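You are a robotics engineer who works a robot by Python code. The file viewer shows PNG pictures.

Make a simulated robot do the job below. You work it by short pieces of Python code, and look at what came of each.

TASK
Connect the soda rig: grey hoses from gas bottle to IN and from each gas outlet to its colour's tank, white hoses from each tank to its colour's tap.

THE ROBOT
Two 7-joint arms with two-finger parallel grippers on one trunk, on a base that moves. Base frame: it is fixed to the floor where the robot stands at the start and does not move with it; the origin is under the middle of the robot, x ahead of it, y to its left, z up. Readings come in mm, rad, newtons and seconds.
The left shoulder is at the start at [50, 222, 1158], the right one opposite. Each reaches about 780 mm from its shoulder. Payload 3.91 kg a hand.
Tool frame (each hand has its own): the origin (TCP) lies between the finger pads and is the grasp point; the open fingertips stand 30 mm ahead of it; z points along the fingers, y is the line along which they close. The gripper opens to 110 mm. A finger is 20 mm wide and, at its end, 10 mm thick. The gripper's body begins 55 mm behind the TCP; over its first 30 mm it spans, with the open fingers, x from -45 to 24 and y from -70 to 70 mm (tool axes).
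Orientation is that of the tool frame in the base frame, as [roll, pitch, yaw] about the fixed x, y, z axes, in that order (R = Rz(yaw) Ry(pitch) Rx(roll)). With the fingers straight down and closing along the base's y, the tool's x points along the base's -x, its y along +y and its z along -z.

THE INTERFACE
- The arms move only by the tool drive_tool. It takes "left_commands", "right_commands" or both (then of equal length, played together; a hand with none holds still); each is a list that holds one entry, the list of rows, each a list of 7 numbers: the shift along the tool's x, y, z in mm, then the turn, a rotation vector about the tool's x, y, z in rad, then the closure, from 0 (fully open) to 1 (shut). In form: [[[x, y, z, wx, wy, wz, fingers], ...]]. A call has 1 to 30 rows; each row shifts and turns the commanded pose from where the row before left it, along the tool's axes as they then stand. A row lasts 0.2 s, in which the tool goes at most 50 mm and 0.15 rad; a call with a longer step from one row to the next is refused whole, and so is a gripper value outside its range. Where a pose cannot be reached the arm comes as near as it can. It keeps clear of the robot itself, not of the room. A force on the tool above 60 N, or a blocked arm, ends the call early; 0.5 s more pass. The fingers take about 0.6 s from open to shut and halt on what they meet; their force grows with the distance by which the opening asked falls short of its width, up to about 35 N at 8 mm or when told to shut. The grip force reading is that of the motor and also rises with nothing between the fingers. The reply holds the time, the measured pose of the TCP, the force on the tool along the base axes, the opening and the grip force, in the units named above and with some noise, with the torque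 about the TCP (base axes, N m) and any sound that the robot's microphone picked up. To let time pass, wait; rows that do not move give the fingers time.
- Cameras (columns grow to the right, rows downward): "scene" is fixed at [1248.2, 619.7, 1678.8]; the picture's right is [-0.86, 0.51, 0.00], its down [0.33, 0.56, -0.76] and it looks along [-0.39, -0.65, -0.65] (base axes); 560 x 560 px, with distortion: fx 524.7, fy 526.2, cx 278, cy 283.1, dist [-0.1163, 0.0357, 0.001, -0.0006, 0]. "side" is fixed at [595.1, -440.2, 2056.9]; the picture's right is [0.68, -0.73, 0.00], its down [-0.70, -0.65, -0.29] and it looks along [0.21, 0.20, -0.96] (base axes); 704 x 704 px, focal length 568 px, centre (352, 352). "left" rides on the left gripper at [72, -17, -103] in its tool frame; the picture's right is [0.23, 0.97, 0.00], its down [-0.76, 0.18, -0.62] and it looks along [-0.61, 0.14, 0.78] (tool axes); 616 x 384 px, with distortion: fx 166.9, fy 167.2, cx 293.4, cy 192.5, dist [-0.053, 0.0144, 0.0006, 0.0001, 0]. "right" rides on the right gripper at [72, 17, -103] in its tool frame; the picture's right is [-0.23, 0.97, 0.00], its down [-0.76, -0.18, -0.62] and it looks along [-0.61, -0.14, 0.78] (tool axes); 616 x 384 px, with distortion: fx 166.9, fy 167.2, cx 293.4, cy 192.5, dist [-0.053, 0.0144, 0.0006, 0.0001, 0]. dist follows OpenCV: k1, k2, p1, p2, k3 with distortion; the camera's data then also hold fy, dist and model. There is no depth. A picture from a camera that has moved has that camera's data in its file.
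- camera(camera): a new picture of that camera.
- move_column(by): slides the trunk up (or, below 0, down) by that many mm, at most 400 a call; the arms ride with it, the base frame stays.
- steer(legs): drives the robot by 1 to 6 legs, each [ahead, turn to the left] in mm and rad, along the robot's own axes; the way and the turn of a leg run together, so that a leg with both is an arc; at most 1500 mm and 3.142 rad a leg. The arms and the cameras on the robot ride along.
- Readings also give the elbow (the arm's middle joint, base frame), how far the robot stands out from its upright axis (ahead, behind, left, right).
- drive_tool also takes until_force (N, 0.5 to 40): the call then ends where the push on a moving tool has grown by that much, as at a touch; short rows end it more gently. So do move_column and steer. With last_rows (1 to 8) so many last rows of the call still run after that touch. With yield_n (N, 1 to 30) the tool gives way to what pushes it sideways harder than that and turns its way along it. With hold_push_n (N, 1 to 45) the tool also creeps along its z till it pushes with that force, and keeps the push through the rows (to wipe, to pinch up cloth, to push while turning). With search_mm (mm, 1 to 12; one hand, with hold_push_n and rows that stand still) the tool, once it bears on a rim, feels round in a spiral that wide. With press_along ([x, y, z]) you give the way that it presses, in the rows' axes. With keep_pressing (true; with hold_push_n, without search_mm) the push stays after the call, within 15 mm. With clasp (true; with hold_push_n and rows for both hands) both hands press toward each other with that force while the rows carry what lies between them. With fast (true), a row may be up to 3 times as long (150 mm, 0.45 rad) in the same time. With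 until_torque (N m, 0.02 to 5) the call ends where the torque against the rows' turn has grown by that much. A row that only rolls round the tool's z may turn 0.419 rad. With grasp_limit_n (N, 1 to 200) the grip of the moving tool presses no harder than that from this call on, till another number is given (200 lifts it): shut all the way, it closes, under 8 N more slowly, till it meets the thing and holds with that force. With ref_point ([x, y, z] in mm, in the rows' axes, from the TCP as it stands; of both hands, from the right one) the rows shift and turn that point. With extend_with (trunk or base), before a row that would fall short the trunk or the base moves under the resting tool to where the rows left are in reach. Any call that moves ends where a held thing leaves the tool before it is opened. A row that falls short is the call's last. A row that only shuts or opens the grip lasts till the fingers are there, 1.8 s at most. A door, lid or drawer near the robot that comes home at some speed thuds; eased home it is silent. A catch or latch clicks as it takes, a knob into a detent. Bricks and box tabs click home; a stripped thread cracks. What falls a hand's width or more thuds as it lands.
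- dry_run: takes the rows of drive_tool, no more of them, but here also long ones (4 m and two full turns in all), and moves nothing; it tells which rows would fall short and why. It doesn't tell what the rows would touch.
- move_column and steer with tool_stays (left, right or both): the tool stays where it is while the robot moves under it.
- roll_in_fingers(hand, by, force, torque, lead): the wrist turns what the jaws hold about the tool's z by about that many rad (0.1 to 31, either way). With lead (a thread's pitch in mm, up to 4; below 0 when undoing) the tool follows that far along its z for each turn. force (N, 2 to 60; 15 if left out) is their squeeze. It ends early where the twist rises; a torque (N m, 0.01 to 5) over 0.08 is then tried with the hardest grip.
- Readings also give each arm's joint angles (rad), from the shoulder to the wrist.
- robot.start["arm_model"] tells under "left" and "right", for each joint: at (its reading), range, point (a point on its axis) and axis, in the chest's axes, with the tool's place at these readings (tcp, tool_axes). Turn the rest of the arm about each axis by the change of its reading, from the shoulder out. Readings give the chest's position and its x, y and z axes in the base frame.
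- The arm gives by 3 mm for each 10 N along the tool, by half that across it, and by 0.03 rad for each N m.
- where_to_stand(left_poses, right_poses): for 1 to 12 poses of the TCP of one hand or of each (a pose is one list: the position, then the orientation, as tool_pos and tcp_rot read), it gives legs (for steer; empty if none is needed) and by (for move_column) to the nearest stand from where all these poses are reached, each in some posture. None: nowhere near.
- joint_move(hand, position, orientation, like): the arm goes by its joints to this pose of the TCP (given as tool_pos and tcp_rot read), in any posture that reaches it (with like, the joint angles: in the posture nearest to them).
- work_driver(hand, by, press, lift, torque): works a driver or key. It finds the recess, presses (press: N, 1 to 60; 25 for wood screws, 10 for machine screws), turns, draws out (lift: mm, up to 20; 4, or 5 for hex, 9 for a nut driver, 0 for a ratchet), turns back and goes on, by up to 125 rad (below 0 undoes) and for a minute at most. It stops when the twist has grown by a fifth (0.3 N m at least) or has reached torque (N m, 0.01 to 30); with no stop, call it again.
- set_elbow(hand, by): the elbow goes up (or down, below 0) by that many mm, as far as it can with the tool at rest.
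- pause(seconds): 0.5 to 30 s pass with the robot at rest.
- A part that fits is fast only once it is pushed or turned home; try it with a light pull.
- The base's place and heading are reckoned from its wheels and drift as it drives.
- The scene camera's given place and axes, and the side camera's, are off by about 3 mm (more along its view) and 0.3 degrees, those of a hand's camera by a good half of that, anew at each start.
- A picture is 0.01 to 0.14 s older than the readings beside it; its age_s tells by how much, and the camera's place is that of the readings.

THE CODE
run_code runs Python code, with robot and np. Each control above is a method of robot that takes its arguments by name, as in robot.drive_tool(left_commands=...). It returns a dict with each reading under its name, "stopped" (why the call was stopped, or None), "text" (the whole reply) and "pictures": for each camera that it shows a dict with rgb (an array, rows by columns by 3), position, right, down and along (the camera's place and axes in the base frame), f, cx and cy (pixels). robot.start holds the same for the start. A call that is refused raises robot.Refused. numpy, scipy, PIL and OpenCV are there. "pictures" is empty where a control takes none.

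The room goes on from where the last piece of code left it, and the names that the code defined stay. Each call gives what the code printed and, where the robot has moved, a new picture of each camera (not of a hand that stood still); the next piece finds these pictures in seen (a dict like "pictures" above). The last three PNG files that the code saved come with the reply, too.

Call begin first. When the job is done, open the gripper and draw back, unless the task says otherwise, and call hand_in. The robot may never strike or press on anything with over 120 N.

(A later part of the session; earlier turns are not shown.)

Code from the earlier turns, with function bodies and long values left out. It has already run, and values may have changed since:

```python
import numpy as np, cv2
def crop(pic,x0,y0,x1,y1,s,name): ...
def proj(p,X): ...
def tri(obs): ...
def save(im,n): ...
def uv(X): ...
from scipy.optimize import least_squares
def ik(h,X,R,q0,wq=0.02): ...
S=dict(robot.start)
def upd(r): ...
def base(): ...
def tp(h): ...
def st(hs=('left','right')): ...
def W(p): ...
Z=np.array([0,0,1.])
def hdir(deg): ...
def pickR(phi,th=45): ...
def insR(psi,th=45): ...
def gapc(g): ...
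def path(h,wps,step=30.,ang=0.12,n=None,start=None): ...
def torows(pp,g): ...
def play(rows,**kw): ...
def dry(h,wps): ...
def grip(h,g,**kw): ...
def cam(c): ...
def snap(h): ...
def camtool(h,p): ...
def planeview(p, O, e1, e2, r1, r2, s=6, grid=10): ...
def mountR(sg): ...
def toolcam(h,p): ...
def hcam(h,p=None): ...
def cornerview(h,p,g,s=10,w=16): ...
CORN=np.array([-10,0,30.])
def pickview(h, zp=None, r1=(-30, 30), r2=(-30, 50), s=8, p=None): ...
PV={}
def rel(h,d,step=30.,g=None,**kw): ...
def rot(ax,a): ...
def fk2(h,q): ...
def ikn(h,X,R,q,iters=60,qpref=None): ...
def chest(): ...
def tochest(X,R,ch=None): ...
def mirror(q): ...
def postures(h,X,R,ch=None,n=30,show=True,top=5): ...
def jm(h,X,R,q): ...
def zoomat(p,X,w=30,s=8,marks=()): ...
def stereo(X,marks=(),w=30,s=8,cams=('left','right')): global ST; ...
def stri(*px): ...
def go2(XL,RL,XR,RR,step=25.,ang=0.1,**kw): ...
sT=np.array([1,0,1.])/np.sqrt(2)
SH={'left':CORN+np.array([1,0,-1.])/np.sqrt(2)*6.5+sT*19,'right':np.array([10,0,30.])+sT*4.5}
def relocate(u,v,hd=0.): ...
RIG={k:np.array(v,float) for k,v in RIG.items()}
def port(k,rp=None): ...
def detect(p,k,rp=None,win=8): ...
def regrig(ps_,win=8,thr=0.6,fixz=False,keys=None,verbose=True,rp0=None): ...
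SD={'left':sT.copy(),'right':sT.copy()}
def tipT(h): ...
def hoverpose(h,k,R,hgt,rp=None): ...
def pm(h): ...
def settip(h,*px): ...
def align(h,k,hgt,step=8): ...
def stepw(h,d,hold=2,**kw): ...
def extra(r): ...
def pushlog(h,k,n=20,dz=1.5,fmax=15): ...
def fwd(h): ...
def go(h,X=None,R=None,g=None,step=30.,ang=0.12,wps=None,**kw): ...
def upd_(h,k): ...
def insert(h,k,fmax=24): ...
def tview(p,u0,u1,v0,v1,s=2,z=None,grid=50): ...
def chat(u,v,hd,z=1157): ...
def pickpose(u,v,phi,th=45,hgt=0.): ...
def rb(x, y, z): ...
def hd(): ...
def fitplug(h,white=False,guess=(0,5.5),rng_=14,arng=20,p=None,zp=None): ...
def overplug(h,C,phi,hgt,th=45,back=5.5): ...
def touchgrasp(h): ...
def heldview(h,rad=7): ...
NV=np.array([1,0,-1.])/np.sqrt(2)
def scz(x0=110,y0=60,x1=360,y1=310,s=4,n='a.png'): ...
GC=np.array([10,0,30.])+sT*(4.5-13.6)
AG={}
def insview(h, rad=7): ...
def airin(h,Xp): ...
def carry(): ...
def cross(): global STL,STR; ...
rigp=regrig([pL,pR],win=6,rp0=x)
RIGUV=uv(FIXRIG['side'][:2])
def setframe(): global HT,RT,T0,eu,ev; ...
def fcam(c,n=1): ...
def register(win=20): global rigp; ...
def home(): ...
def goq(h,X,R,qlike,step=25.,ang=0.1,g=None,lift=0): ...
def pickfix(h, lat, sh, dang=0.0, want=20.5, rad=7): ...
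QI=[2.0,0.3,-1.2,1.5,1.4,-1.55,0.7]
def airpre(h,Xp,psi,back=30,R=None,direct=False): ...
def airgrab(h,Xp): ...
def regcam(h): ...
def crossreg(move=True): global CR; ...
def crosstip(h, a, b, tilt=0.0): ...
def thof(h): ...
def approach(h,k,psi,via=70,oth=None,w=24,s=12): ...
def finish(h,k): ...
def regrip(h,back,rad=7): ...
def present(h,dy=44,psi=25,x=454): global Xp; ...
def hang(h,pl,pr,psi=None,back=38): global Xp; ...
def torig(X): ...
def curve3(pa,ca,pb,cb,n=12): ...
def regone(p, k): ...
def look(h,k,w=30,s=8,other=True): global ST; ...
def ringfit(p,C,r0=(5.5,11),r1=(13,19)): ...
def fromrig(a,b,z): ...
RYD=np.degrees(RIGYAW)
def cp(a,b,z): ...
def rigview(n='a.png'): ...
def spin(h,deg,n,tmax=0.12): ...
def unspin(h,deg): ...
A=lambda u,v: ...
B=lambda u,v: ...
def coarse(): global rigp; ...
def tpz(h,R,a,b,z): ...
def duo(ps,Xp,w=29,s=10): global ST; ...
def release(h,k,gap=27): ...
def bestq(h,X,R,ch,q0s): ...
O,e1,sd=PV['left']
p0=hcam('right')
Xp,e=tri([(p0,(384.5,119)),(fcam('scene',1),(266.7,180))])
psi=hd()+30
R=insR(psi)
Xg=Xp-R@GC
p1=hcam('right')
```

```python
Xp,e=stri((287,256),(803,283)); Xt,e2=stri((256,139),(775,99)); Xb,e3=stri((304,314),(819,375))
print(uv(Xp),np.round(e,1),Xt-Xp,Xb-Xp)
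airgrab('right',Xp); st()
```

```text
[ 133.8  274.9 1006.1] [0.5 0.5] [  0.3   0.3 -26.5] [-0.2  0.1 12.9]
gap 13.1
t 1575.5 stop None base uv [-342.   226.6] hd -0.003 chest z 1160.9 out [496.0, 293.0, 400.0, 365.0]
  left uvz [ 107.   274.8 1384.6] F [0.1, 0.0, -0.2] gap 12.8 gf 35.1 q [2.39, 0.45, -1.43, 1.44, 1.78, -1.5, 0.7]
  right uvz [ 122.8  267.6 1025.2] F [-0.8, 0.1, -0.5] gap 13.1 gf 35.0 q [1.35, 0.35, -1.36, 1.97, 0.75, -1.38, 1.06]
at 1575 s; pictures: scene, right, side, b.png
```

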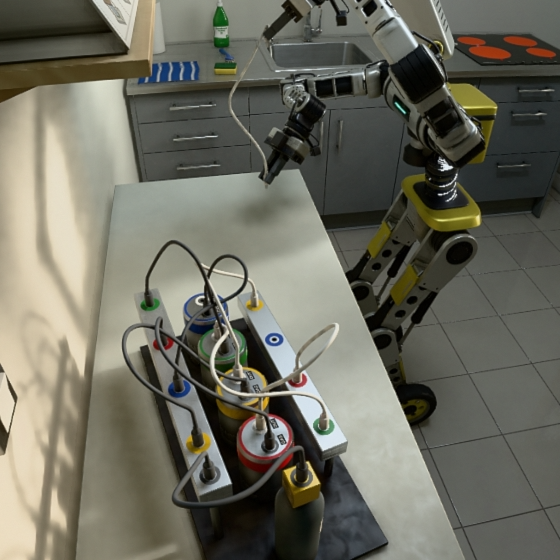

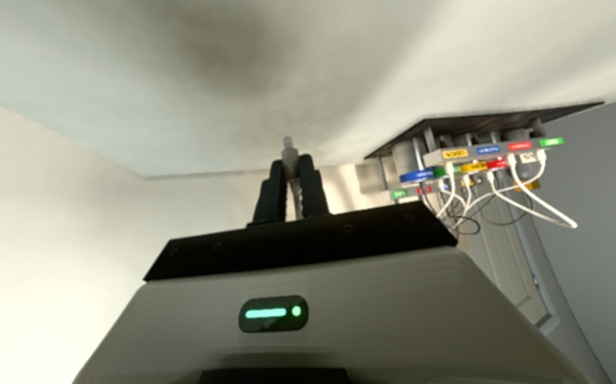

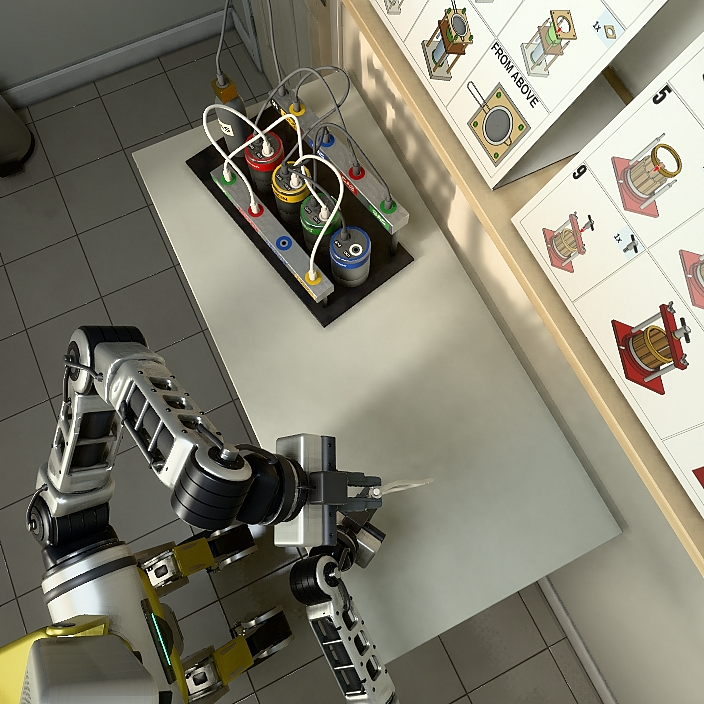

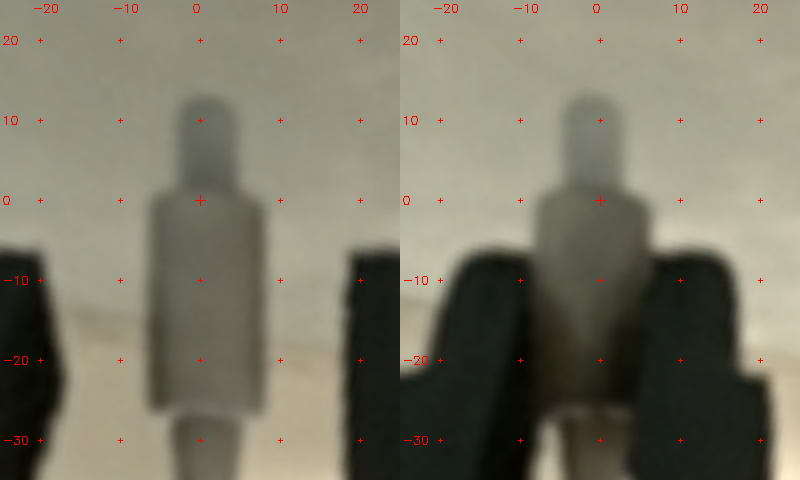

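```python
SH['right']=SH['right']+sT*0.7
go2(rb(450,70,1350),insR(hd()-28),rb(450,-70,1130),insR(hd()+30),step=12)
go2(rb(450,80,1290),insR(hd()-30),rb(450,-80,1290),insR(hd()+30),step=15)
relocate(-440,770)
upd(robot.steer(legs=[[float(-322-uv(base()[:2])[0]),0]]))
go2(rb(420,70,1230),insR(hd()-30),rb(420,-70,1230),insR(hd()+38),step=15)
def overlay(rp=None):
    ims=[]
    for h in('left','right'):
        p=hcam(h); x0=170; im=cv2.resize(p['rgb'][0:220,x0:x0+300],None,fx=2.5,fy=2.5,interpolation=cv2.INTER_CUBIC)
        for k in RIG:
            q=(proj(p,port(k,rp))-[x0,0]+.5)*2.5-.5; cv2.drawMarker(im,(int(q[0]),int(q[1])),(255,0,255),cv2.MARKER_CROSS,7,1)
        ims.append(im)
    return np.hstack(ims)
save(overlay(),'a.png'); st()
```

```text
t 1594.6 stop None base uv [-323.9  772.8] hd -0.034 chest z 1159.6 out [452.0, 293.0, 470.0, 460.0]
  left uvz [  97.6  827.5 1231.8] F [0.4, 0.4, 0.1] gap 12.8 gf 35.4 q [2.17, 0.74, -1.47, 2.05, 1.61, -1.28, 0.9]
  right uvz [  93.1  688.4 1230. ] F [-0.2, -0.1, -0.2] gap 13.1 gf 35.0 q [1.7, 0.65, -0.93, 2.04, 1.45, -1.58, 0.72]
at 1595 s; pictures: scene, right, left, side, a.png
```

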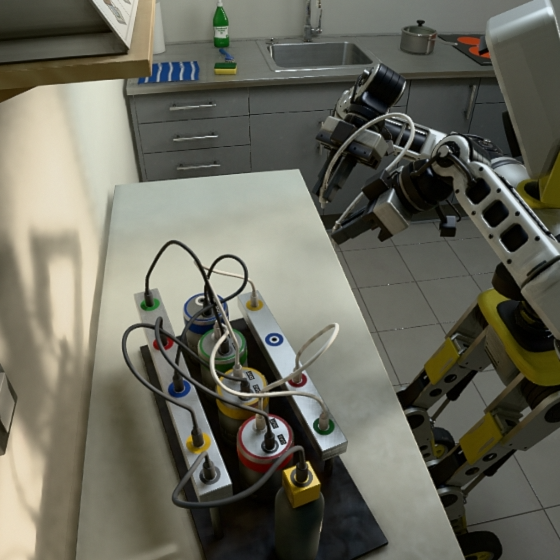

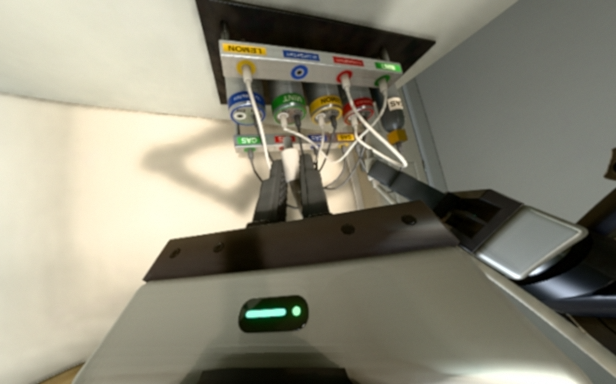

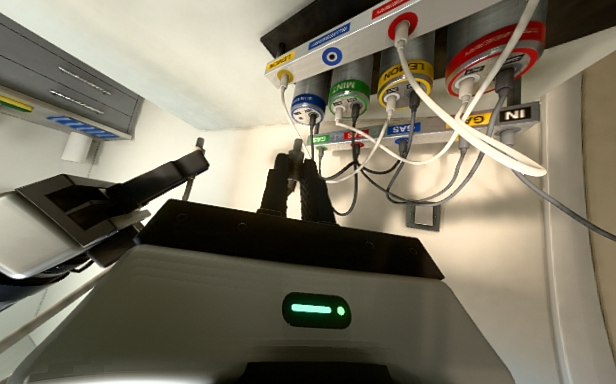

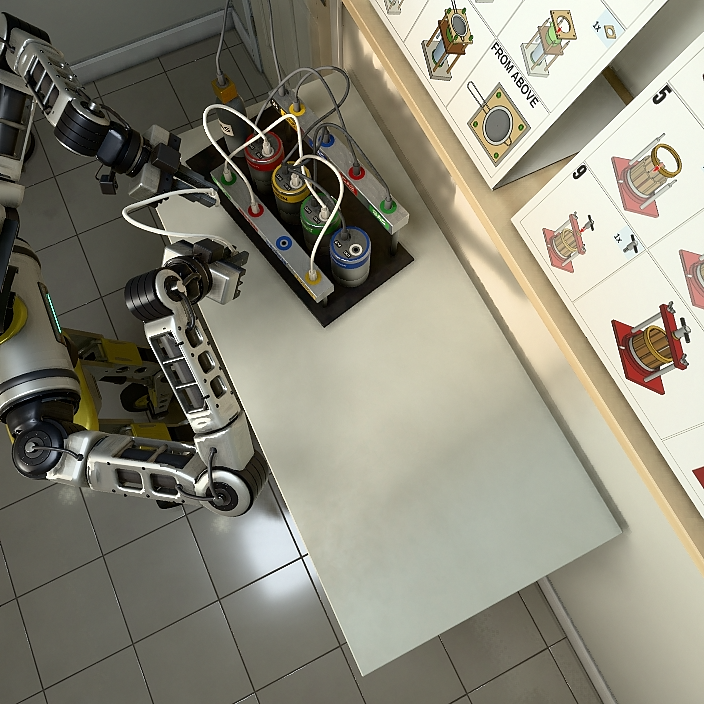

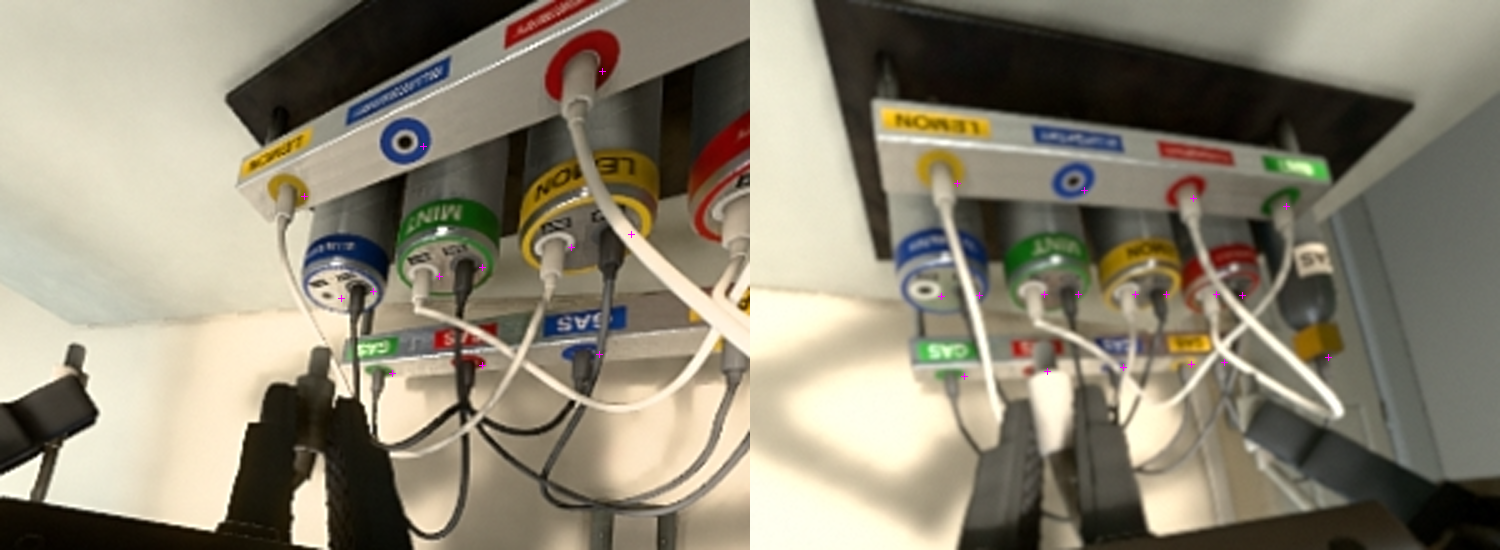

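```python
pl=hcam('left');pr=hcam('right')
T=lambda x,y:(np.array([x,y])+.5)/2.5-.5+[170,0]
obs=[(pl,'tB',T(404,141),2),(pl,'Bo',T(327,296),2),(pl,'tR',T(582,64),.7),(pl,'tY',T(289,190),.7),(pl,'gG',T(378,371),.5),(pl,'gB',T(581,352),.5),
     (pr,'tB',T(1073-750,181),2),(pr,'Bo',T(925-750,290),2),(pr,'tY',T(940-750,171),.7),(pr,'tR',T(1187-750,190),.7),(pr,'tG',T(1281-750,201),.7)]
r=least_squares(lambda x:np.concatenate([(proj(p,port(k,x))-q)*w for p,k,q,w in obs]),rigp,x_scale=[1,1,1,.01])
print(uv(r.x[:2])-RIGUV,r.x[2],np.degrees(r.x[3]-rigp[3]),np.round(r.fun,1))
rigp=r.x.copy(); setframe(); print('base',uv(base()[:2]),hd())
save(overlay(),'b.png'); crossreg(False)
```

```text
[ -4.  -13.6] 1014.1642974950396 -0.67869830777319 [-0.2  0.8 -0.3 -0.8 -1.3  1.3 -0.3  0.4  0.1 -0.1  0.1 -0.1  0.5 -0.7  1.6 -0.5  0.4 -0.  -0.4 -0.  -0.2 -0.4]
base [-318.7  779. ] -1.292166909016788
at 1595 s; pictures: b.png, a.png
```

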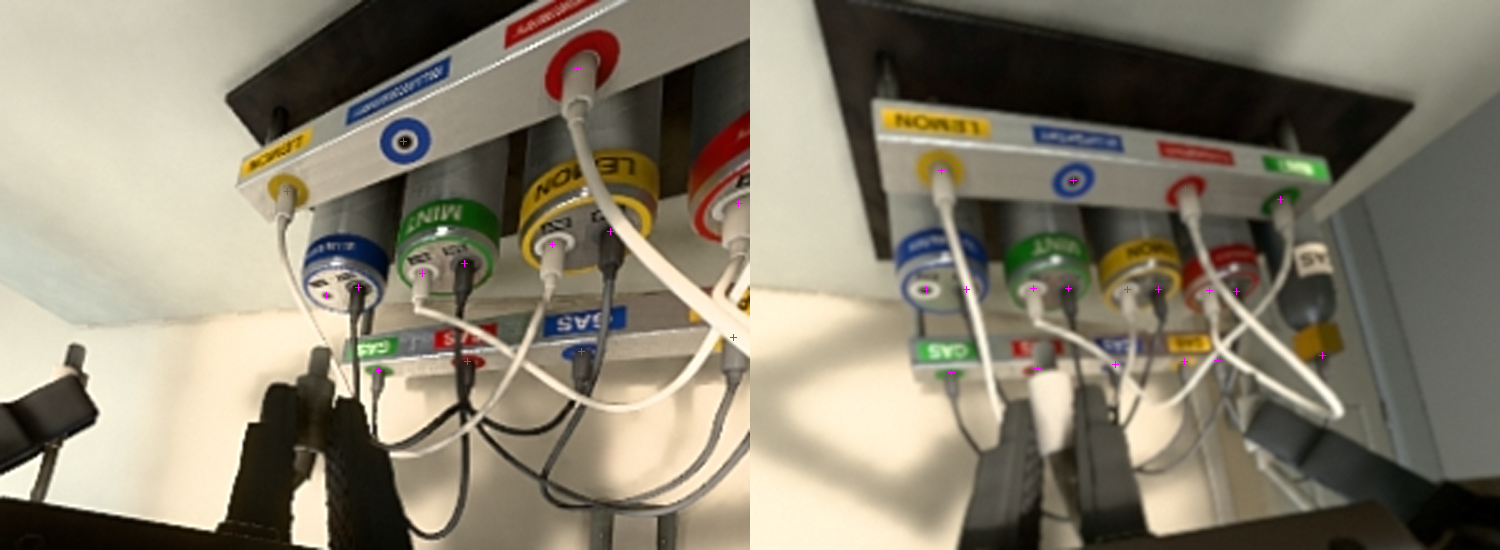

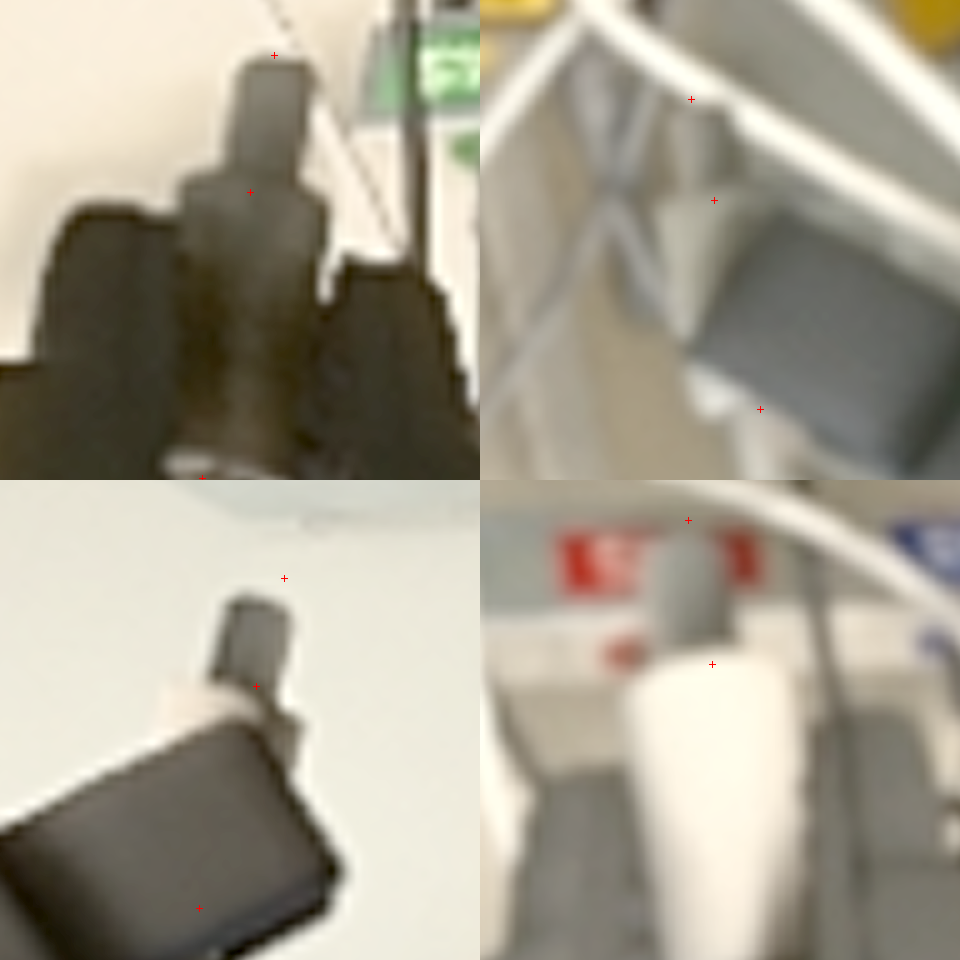

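```python
crosstip('left',(277,57),(697,101),0); crosstip('right',(263,594),(684,531),0)
rigp[2]=1015.2
RL=insR(RYD-20,thof('left')); XL=tpz('left',RL,-135,-35,1150)
psi=RYD+38; R=insR(psi,thof('right')); X=hoverpose('right','Bo',R,12)
go2(XL+Z*20,RL,tpz('right',R,-90,-215,1170),R,step=12)
go2(XL-Z*30,RL,X+Z*45-hdir(psi)*45,R,step=12)
go('right',X+Z*15,R,step=8); look('right','Bo',other=False); align('right','Bo',8,step=5)
save(look('right','Bo',w=24,s=12),'a.png'); st(); scz(120,140,380,400,3,'b.png')
```

```text
left tip shift: along -0.4 lateral 0.3 depth 0.6 [0. 0.]
right tip shift: along -2.2 lateral -0.3 depth 1.8 [0.4 0.4]
tip-port fwd 2.1 left -0.7 up 24.8  rig [ 302.1  888.6 1015.8] ['tB', 'Bo']
tip-port fwd -0.2 left -0.4 up 8.0  rig [ 301.1  888.4 1015.3] ['tB', 'Bo']
   other [ 300.8  888.6 1014.7] ['tB', 'Bo']
t 1603.6 stop None base uv [-318.7  779. ] hd -0.023 chest z 1156.7 out [680.0, 293.0, 412.0, 378.0]
  left uvz [ 156.7  825.6 1166.9] F [-0.7, 0.0, -0.6] gap 12.8 gf 35.6 q [2.13, 0.52, -1.69, 1.96, 1.32, -1.37, 1.4]
  right uvz [ 329.3  714.6 1068.1] F [-0.3, 0.5, -0.9] gap 13.1 gf 35.2 q [1.39, 0.33, -1.02, 1.08, 1.38, -1.15, -0.28]
at 1604 s; pictures: scene, right, left, side, a.png, b.png
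```

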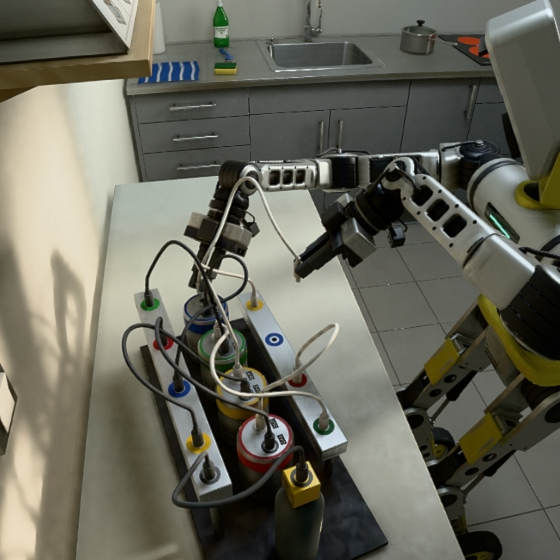

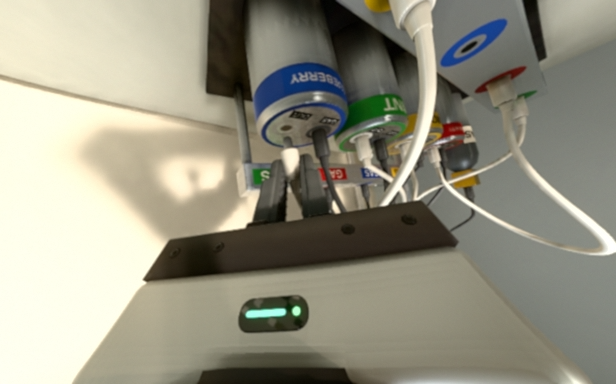

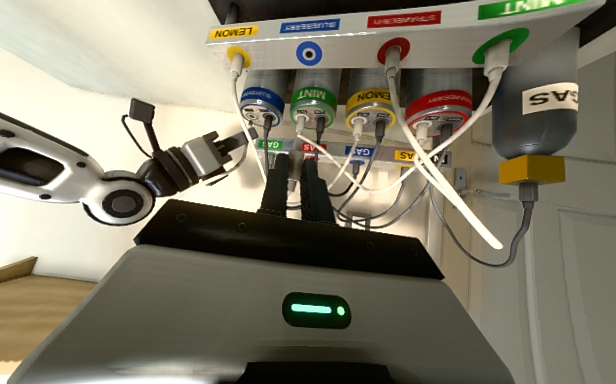

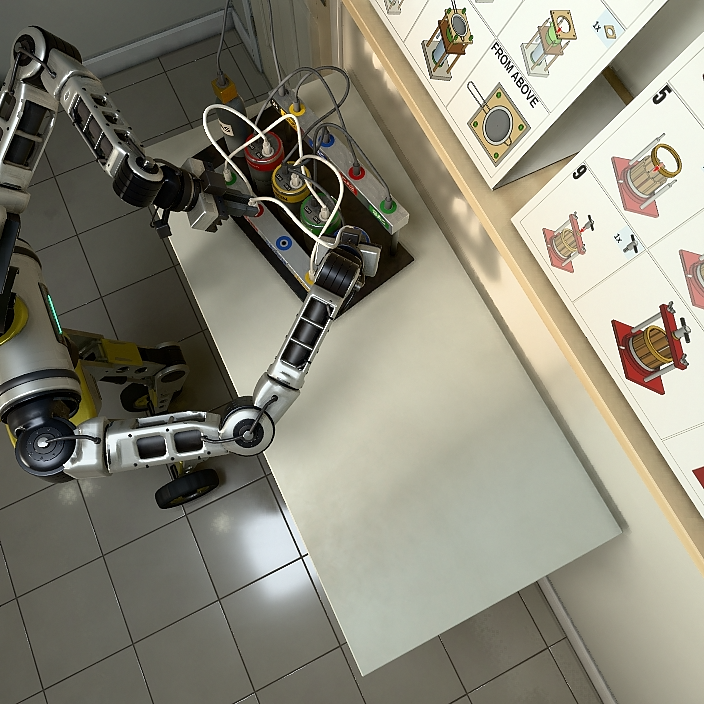

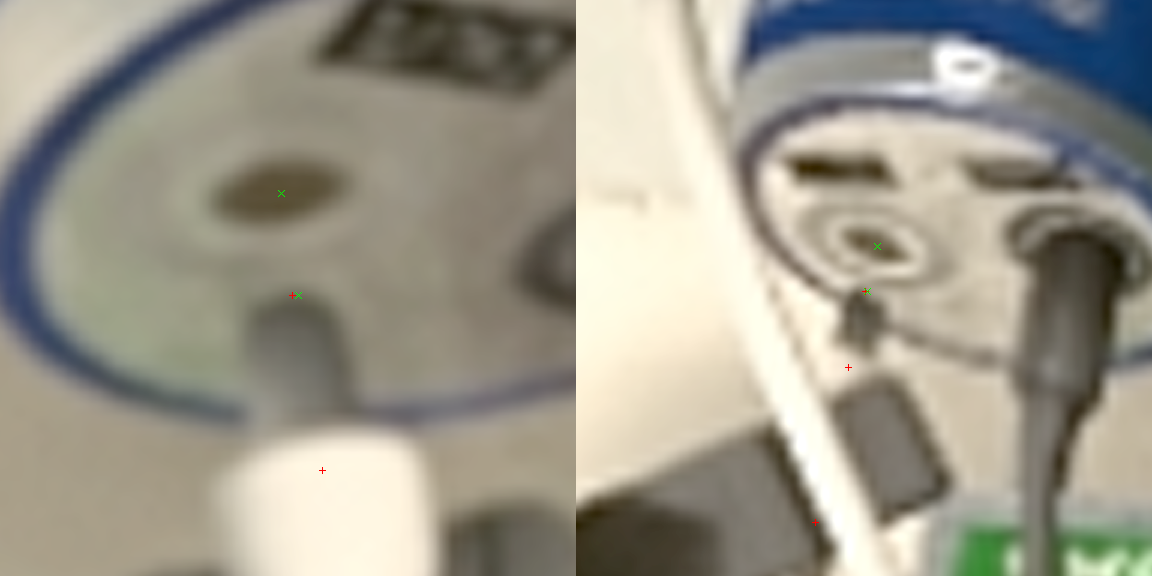

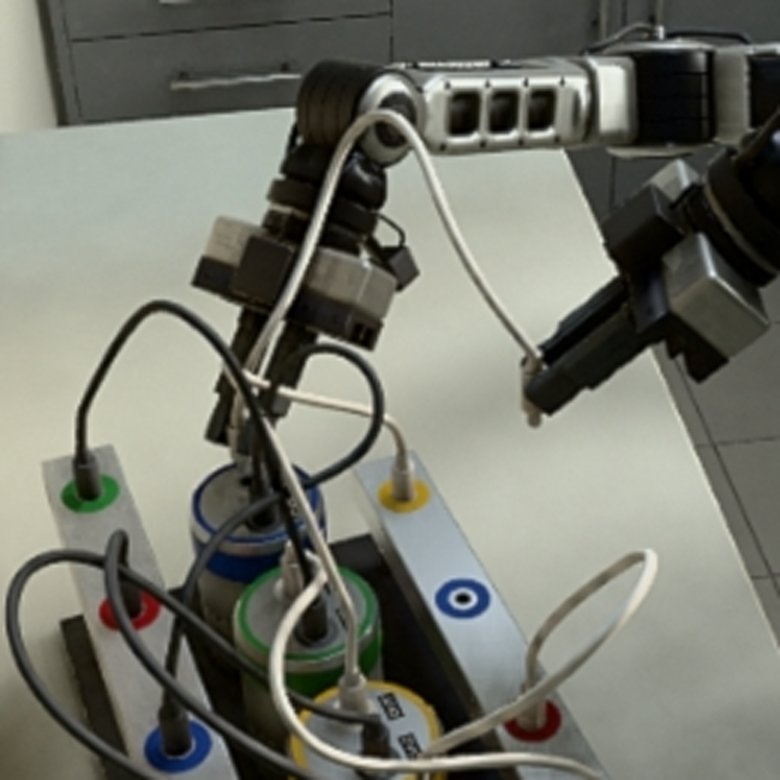

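```python
align('right','Bo',3.5,step=3)
ok=insert('right','Bo'); print(ok)
if ok:
    release('right','Bo',gap=25)
    rel('right',-fwd('right')*70+Z*35,step=12); print(S['right_ft_force'])
st(); scz(120,140,380,400,3,'b.png')
```

```text
0:0 -0:-0 -3:1 -1:2 -2:3 -4:4 -7:4 -5:4 -5:6 -8:9 -8:10 -9:11 -10:13 -13:10['heard: snap'] -12:10 -12:13 -12:16
pull -12:10 -12:5 -12:1 -13:-3 -13:-5 HOLDS
True
F [0.1, -0.7, 0.3]
[-0.7, 0.0, -0.2]
t 1625.7 stop None base uv [-318.7  779. ] hd -0.023 chest z 1154.3 out [613.0, 293.0, 411.0, 475.0]
  left uvz [ 157.1  825.8 1167.3] F [0.5, 0.5, -0.6] gap 12.8 gf 35.1 q [2.14, 0.52, -1.68, 1.96, 1.32, -1.37, 1.39]
  right uvz [ 254.9  625.7 1101.9] F [-0.7, 0.0, -0.2] gap 25.0 gf 0.2 q [1.34, 0.7, -0.94, 1.51, 1.49, -1.27, -0.18]
at 1626 s; pictures: scene, right, side, b.png
```

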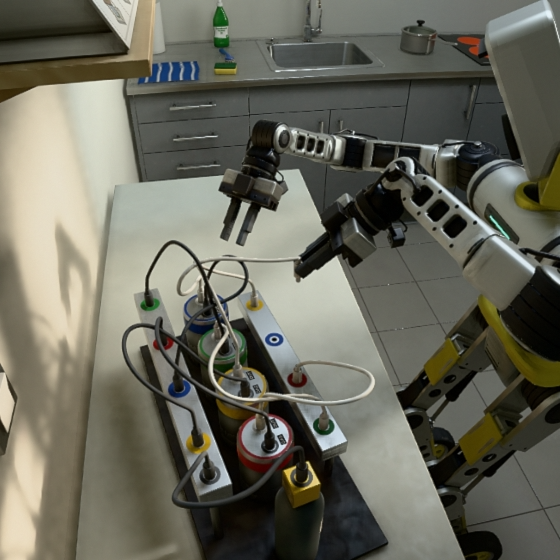

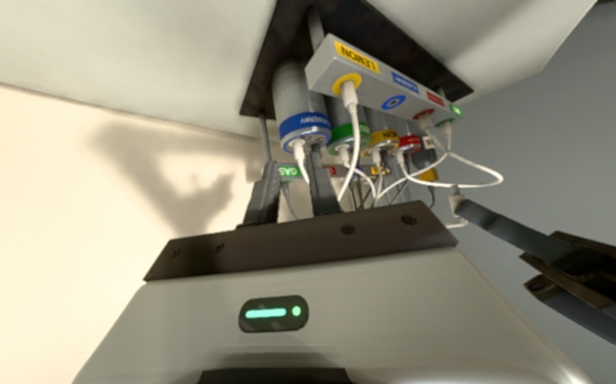

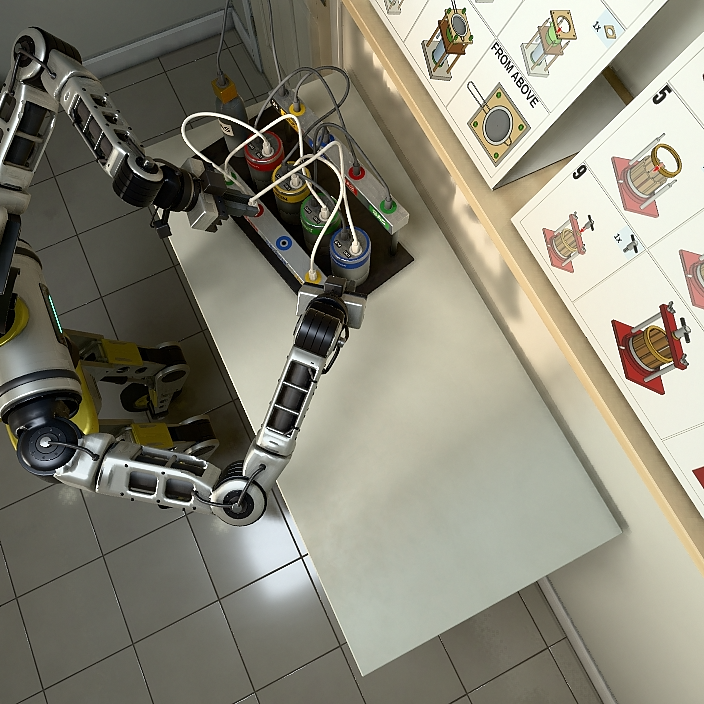

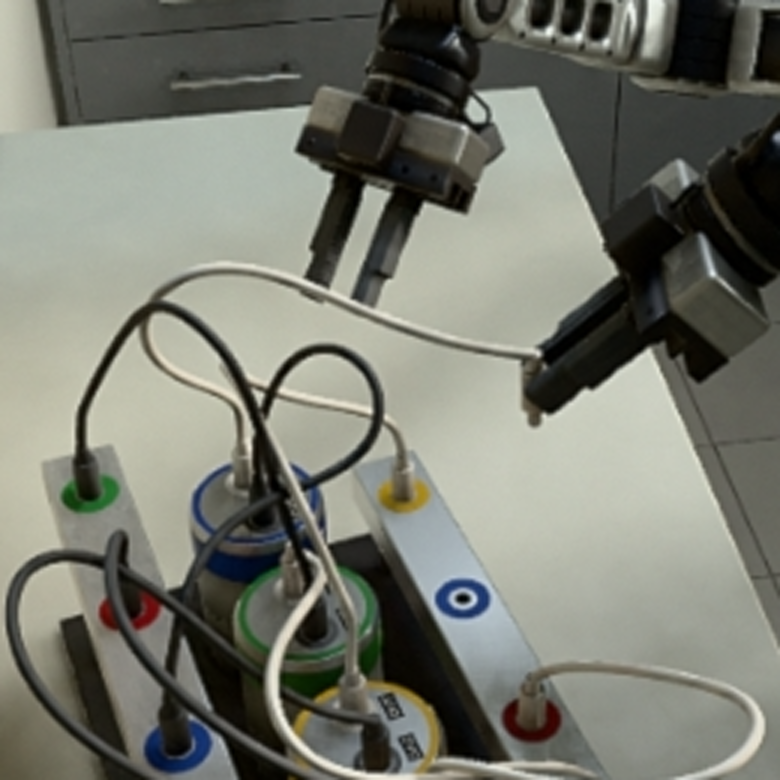

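```python
go('right',W([170,620,1130]),insR(hd()+55),step=15)
R=insR(RYD-12,thof('left')); X=hoverpose('left','tB',R,12)
go('left',X+Z*70-fwd('left')*15,R,step=10)
go('left',X+Z*18,R,step=8); look('left','tB',other=False); align('left','tB',8,step=5)
save(look('left','tB',w=24,s=12),'a.png'); st(); scz(140,200,400,480,3,'b.png')
```

```text
tip-port fwd 0.8 left -1.1 up 30.1  rig [ 301.7  888.2 1015.2] ['tB']
tip-port fwd 0.1 left -0.0 up 8.3  rig [ 301.6  887.7 1015.2] ['tB']
   other [ 301.7  885.9 1015.2] ['tB']
t 1633.5 stop None base uv [-318.7  779. ] hd -0.023 chest z 1159.1 out [542.0, 293.0, 380.0, 515.0]
  left uvz [ 196.6  816.8 1040.2] F [-1.1, 0.1, 0.3] gap 12.8 gf 34.7 q [1.9, 0.39, -1.89, 1.9, 0.99, -1.31, 1.69]
  right uvz [ 172.2  618.6 1130.5] F [-0.5, 0.0, -0.8] gap 25.0 gf 0.0 q [1.31, 0.88, -0.86, 1.85, 1.58, -1.33, -0.04]
at 1635 s; pictures: scene, right, left, side, a.png, b.png
```

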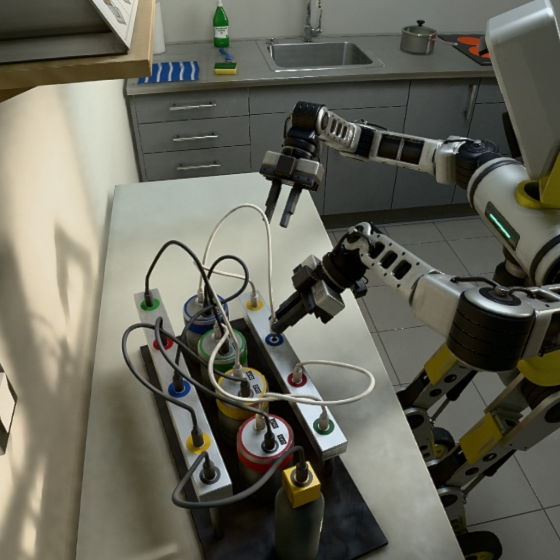

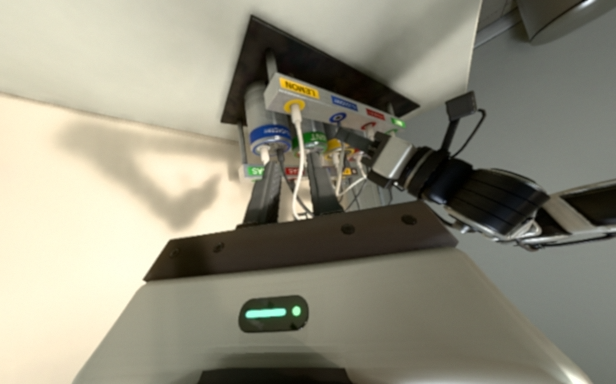

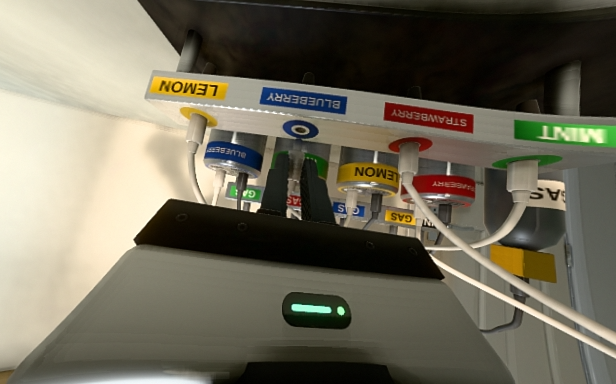

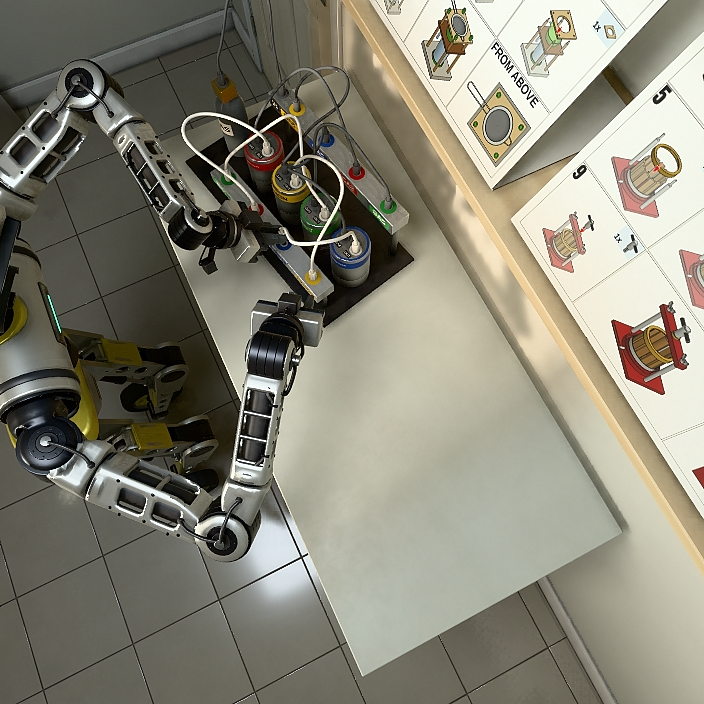

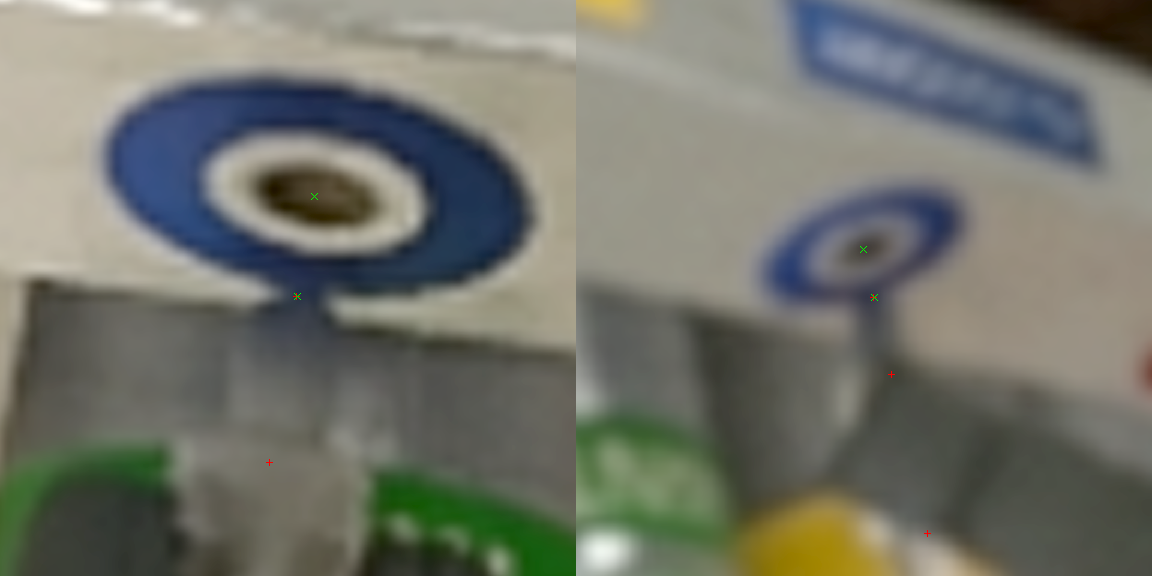

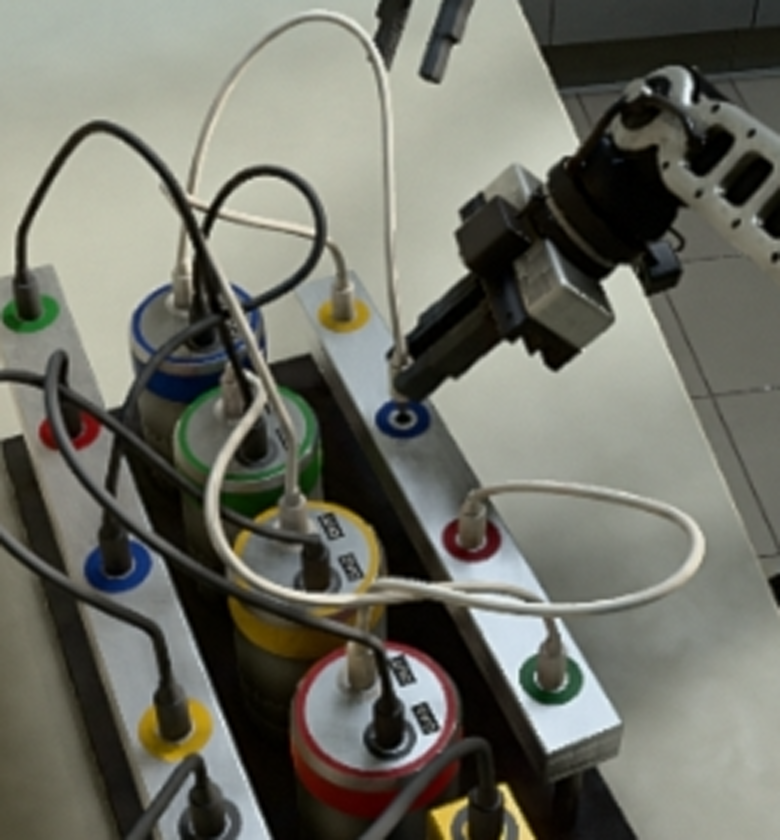

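```python
align('left','tB',3.5,step=3)
ok=insert('left','tB'); print(ok)
if ok:
    release('left','tB',gap=30)
    rel('left',-fwd('left')*60+Z*70,step=12); print(S['left_ft_force'])
    go2(rb(400,40,1190),insR(hd()-5),rb(420,-190,1170),insR(hd()+40),step=15)
    upd(robot.pause(seconds=5))
st(); save(rigview(),'a.png'); scz(100,190,400,520,3,'b.png')
```

```text
0:-1 -1:-0 -3:1 -4:2 -5:5 -8:4 -8:4 -8:6 -9:7 -10:10 -9:12 -10:12 -13:9['heard: snap'] -14:12 -14:13 -14:17
pull -14:10 -14:2 -14:2 -14:1 -14:-5 HOLDS
True
F [0.2, -0.4, -0.1]
[-0.4, 0.3, -0.6]
t 1663.4 stop None base uv [-318.7  779. ] hd -0.023 chest z 1158.3 out [455.0, 293.0, 396.0, 556.0]
  left uvz [  81.1  810.4 1189.1] F [-0.6, -0.8, 0.0] gap 29.3 gf 0.1 q [2.2, 0.48, -1.54, 2.12, 1.42, -1.54, 1.58]
  right uvz [  96.8  579.2 1170. ] F [-0.9, 0.6, 0.5] gap 25.0 gf 0.1 q [1.36, 1.12, -0.75, 2.17, 1.59, -1.4, 0.35]
at 1663 s; pictures: scene, right, left, side, a.png, b.png
```

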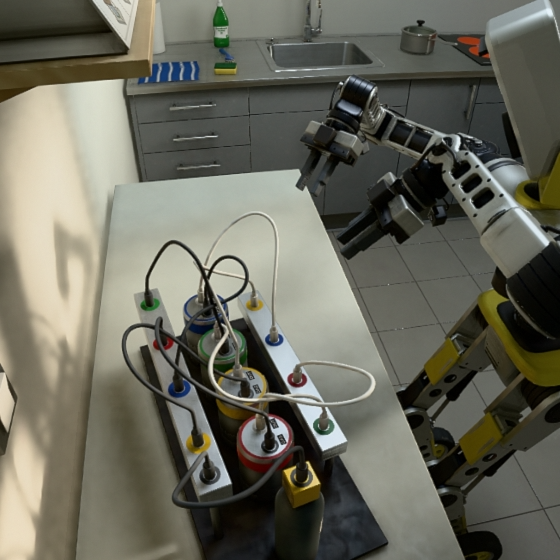

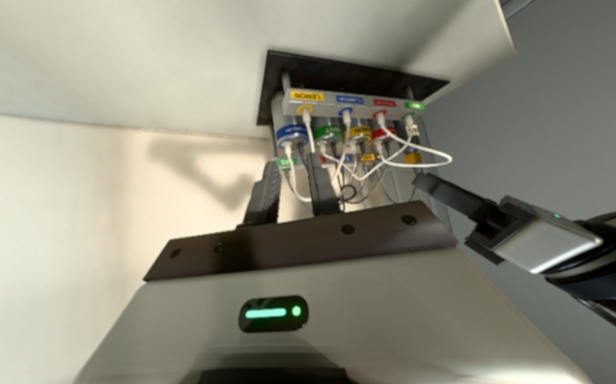

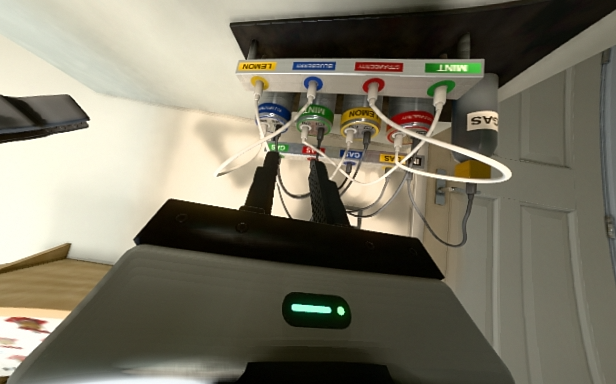

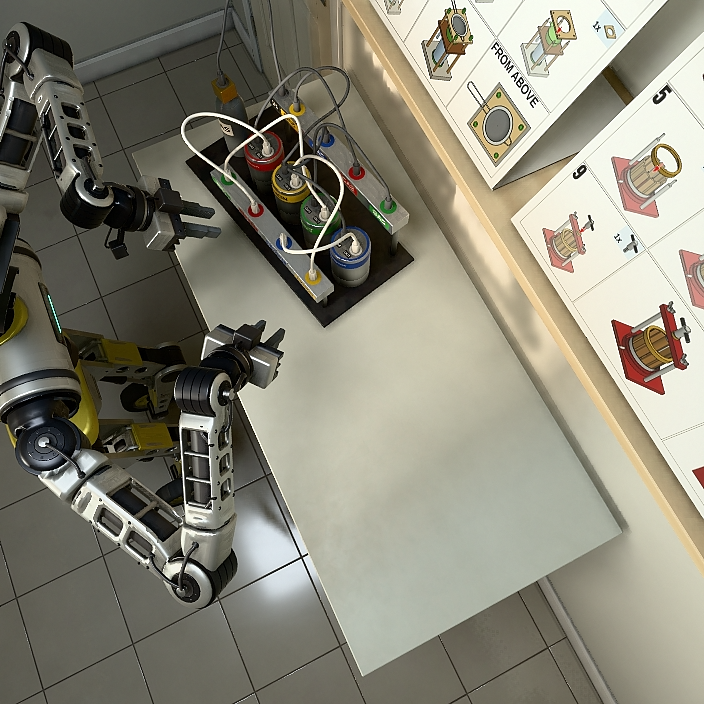

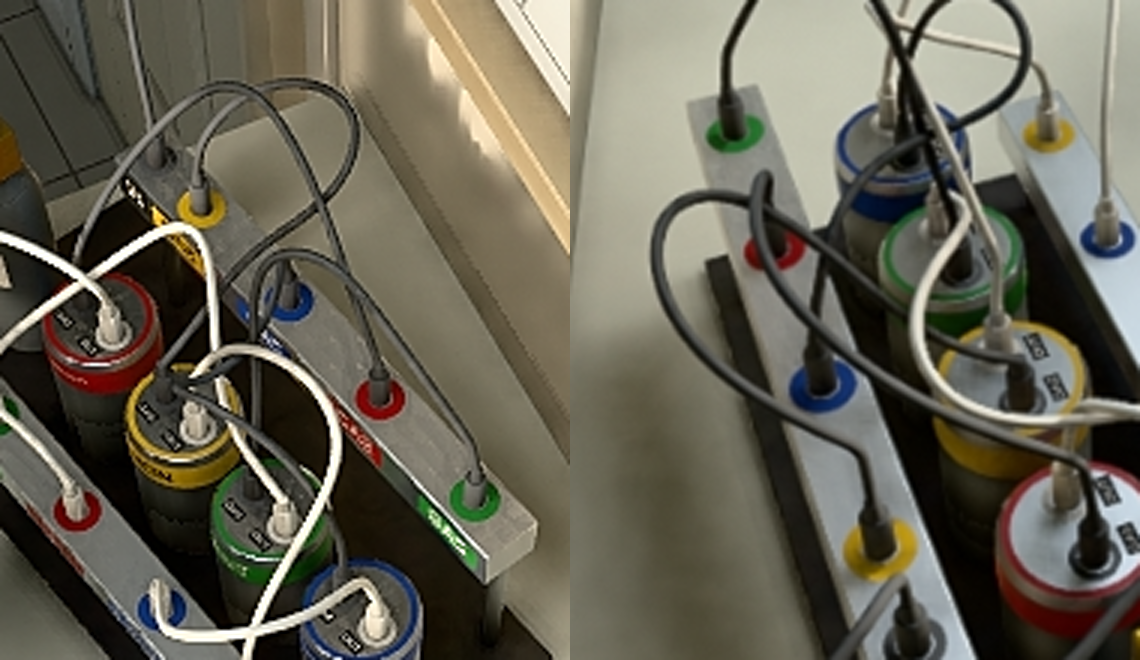

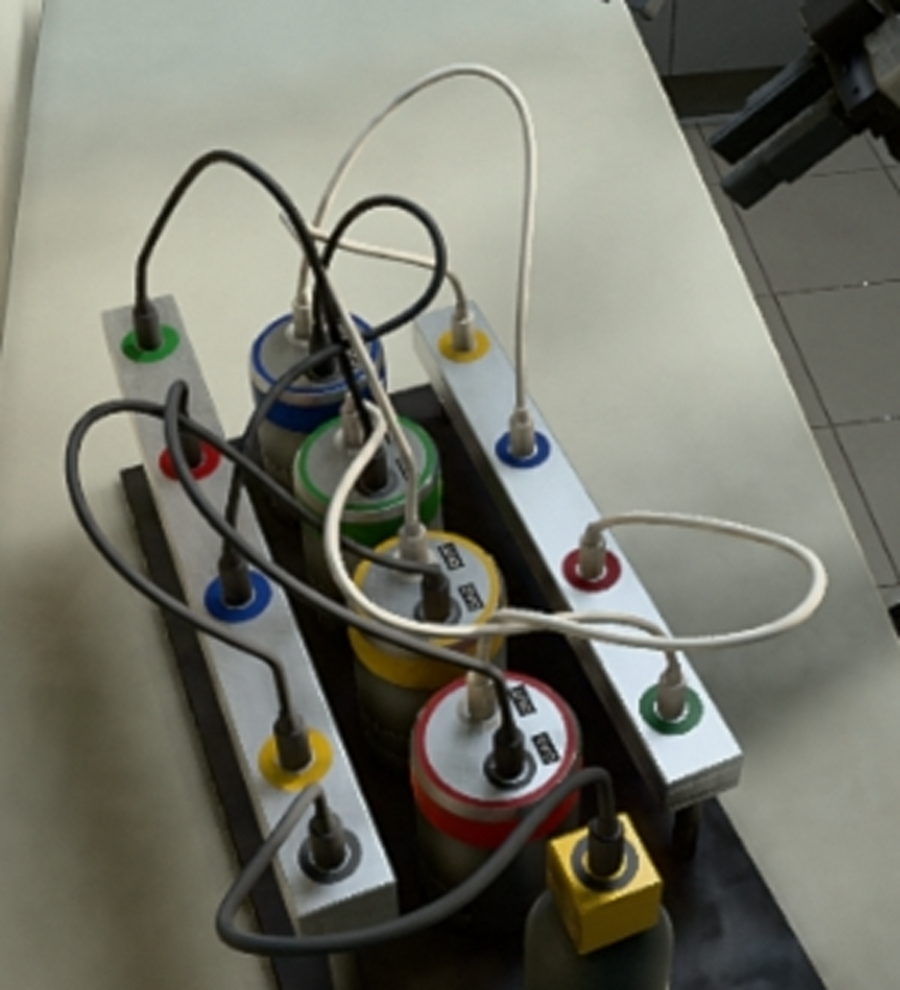

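```python
grip('left',0.0); grip('right',0.0)
go('left',W([85,835,1150]),insR(RYD-3),step=10); upd(robot.pause(seconds=1))
acc=np.mean([cam('left')['rgb'].astype(float) for i in range(4)],0).astype(np.uint8)
im=cv2.resize(acc[50:215,200:540],None,fx=4.5,fy=4.5,interpolation=cv2.INTER_CUBIC)[::-1,::-1]
save(np.ascontiguousarray((255*(im/255.)**0.8).astype(np.uint8)),'a.png')
go2(rb(400,150,1230),insR(hd()-10),rb(400,-170,1230),insR(hd()+20),step=15)
upd(robot.steer(legs=[[-180,0]])); upd(robot.pause(seconds=25)); st(); print(extra(S))
s0=robot.start['pictures']['scene']['rgb']; s1=cam('scene')['rgb']
save(np.hstack([s0,s1]),'b.png')
ps=fcam('scene',4); crop(ps,105,195,395,520,4,'c.png')
```

```text
t 1696.1 stop None base uv [-498.3  781.5] hd -0.024 chest z 1156.9 out [448.0, 293.0, 503.0, 519.0]
  left uvz [ -95.6  920.9 1229.5] F [-0.9, -0.8, 0.0] gap 109.7 gf 0.0 q [2.26, 0.9, -1.48, 2.18, 1.57, -1.5, 1.16]
  right uvz [-103.9  600.5 1230.9] F [-0.3, -0.2, 0.1] gap 109.6 gf 0.1 q [1.7, 0.91, -0.84, 2.18, 1.49, -1.72, 0.88]
[]
at 1696 s; pictures: scene, right, left, side, a.png, b.png, c.png
```

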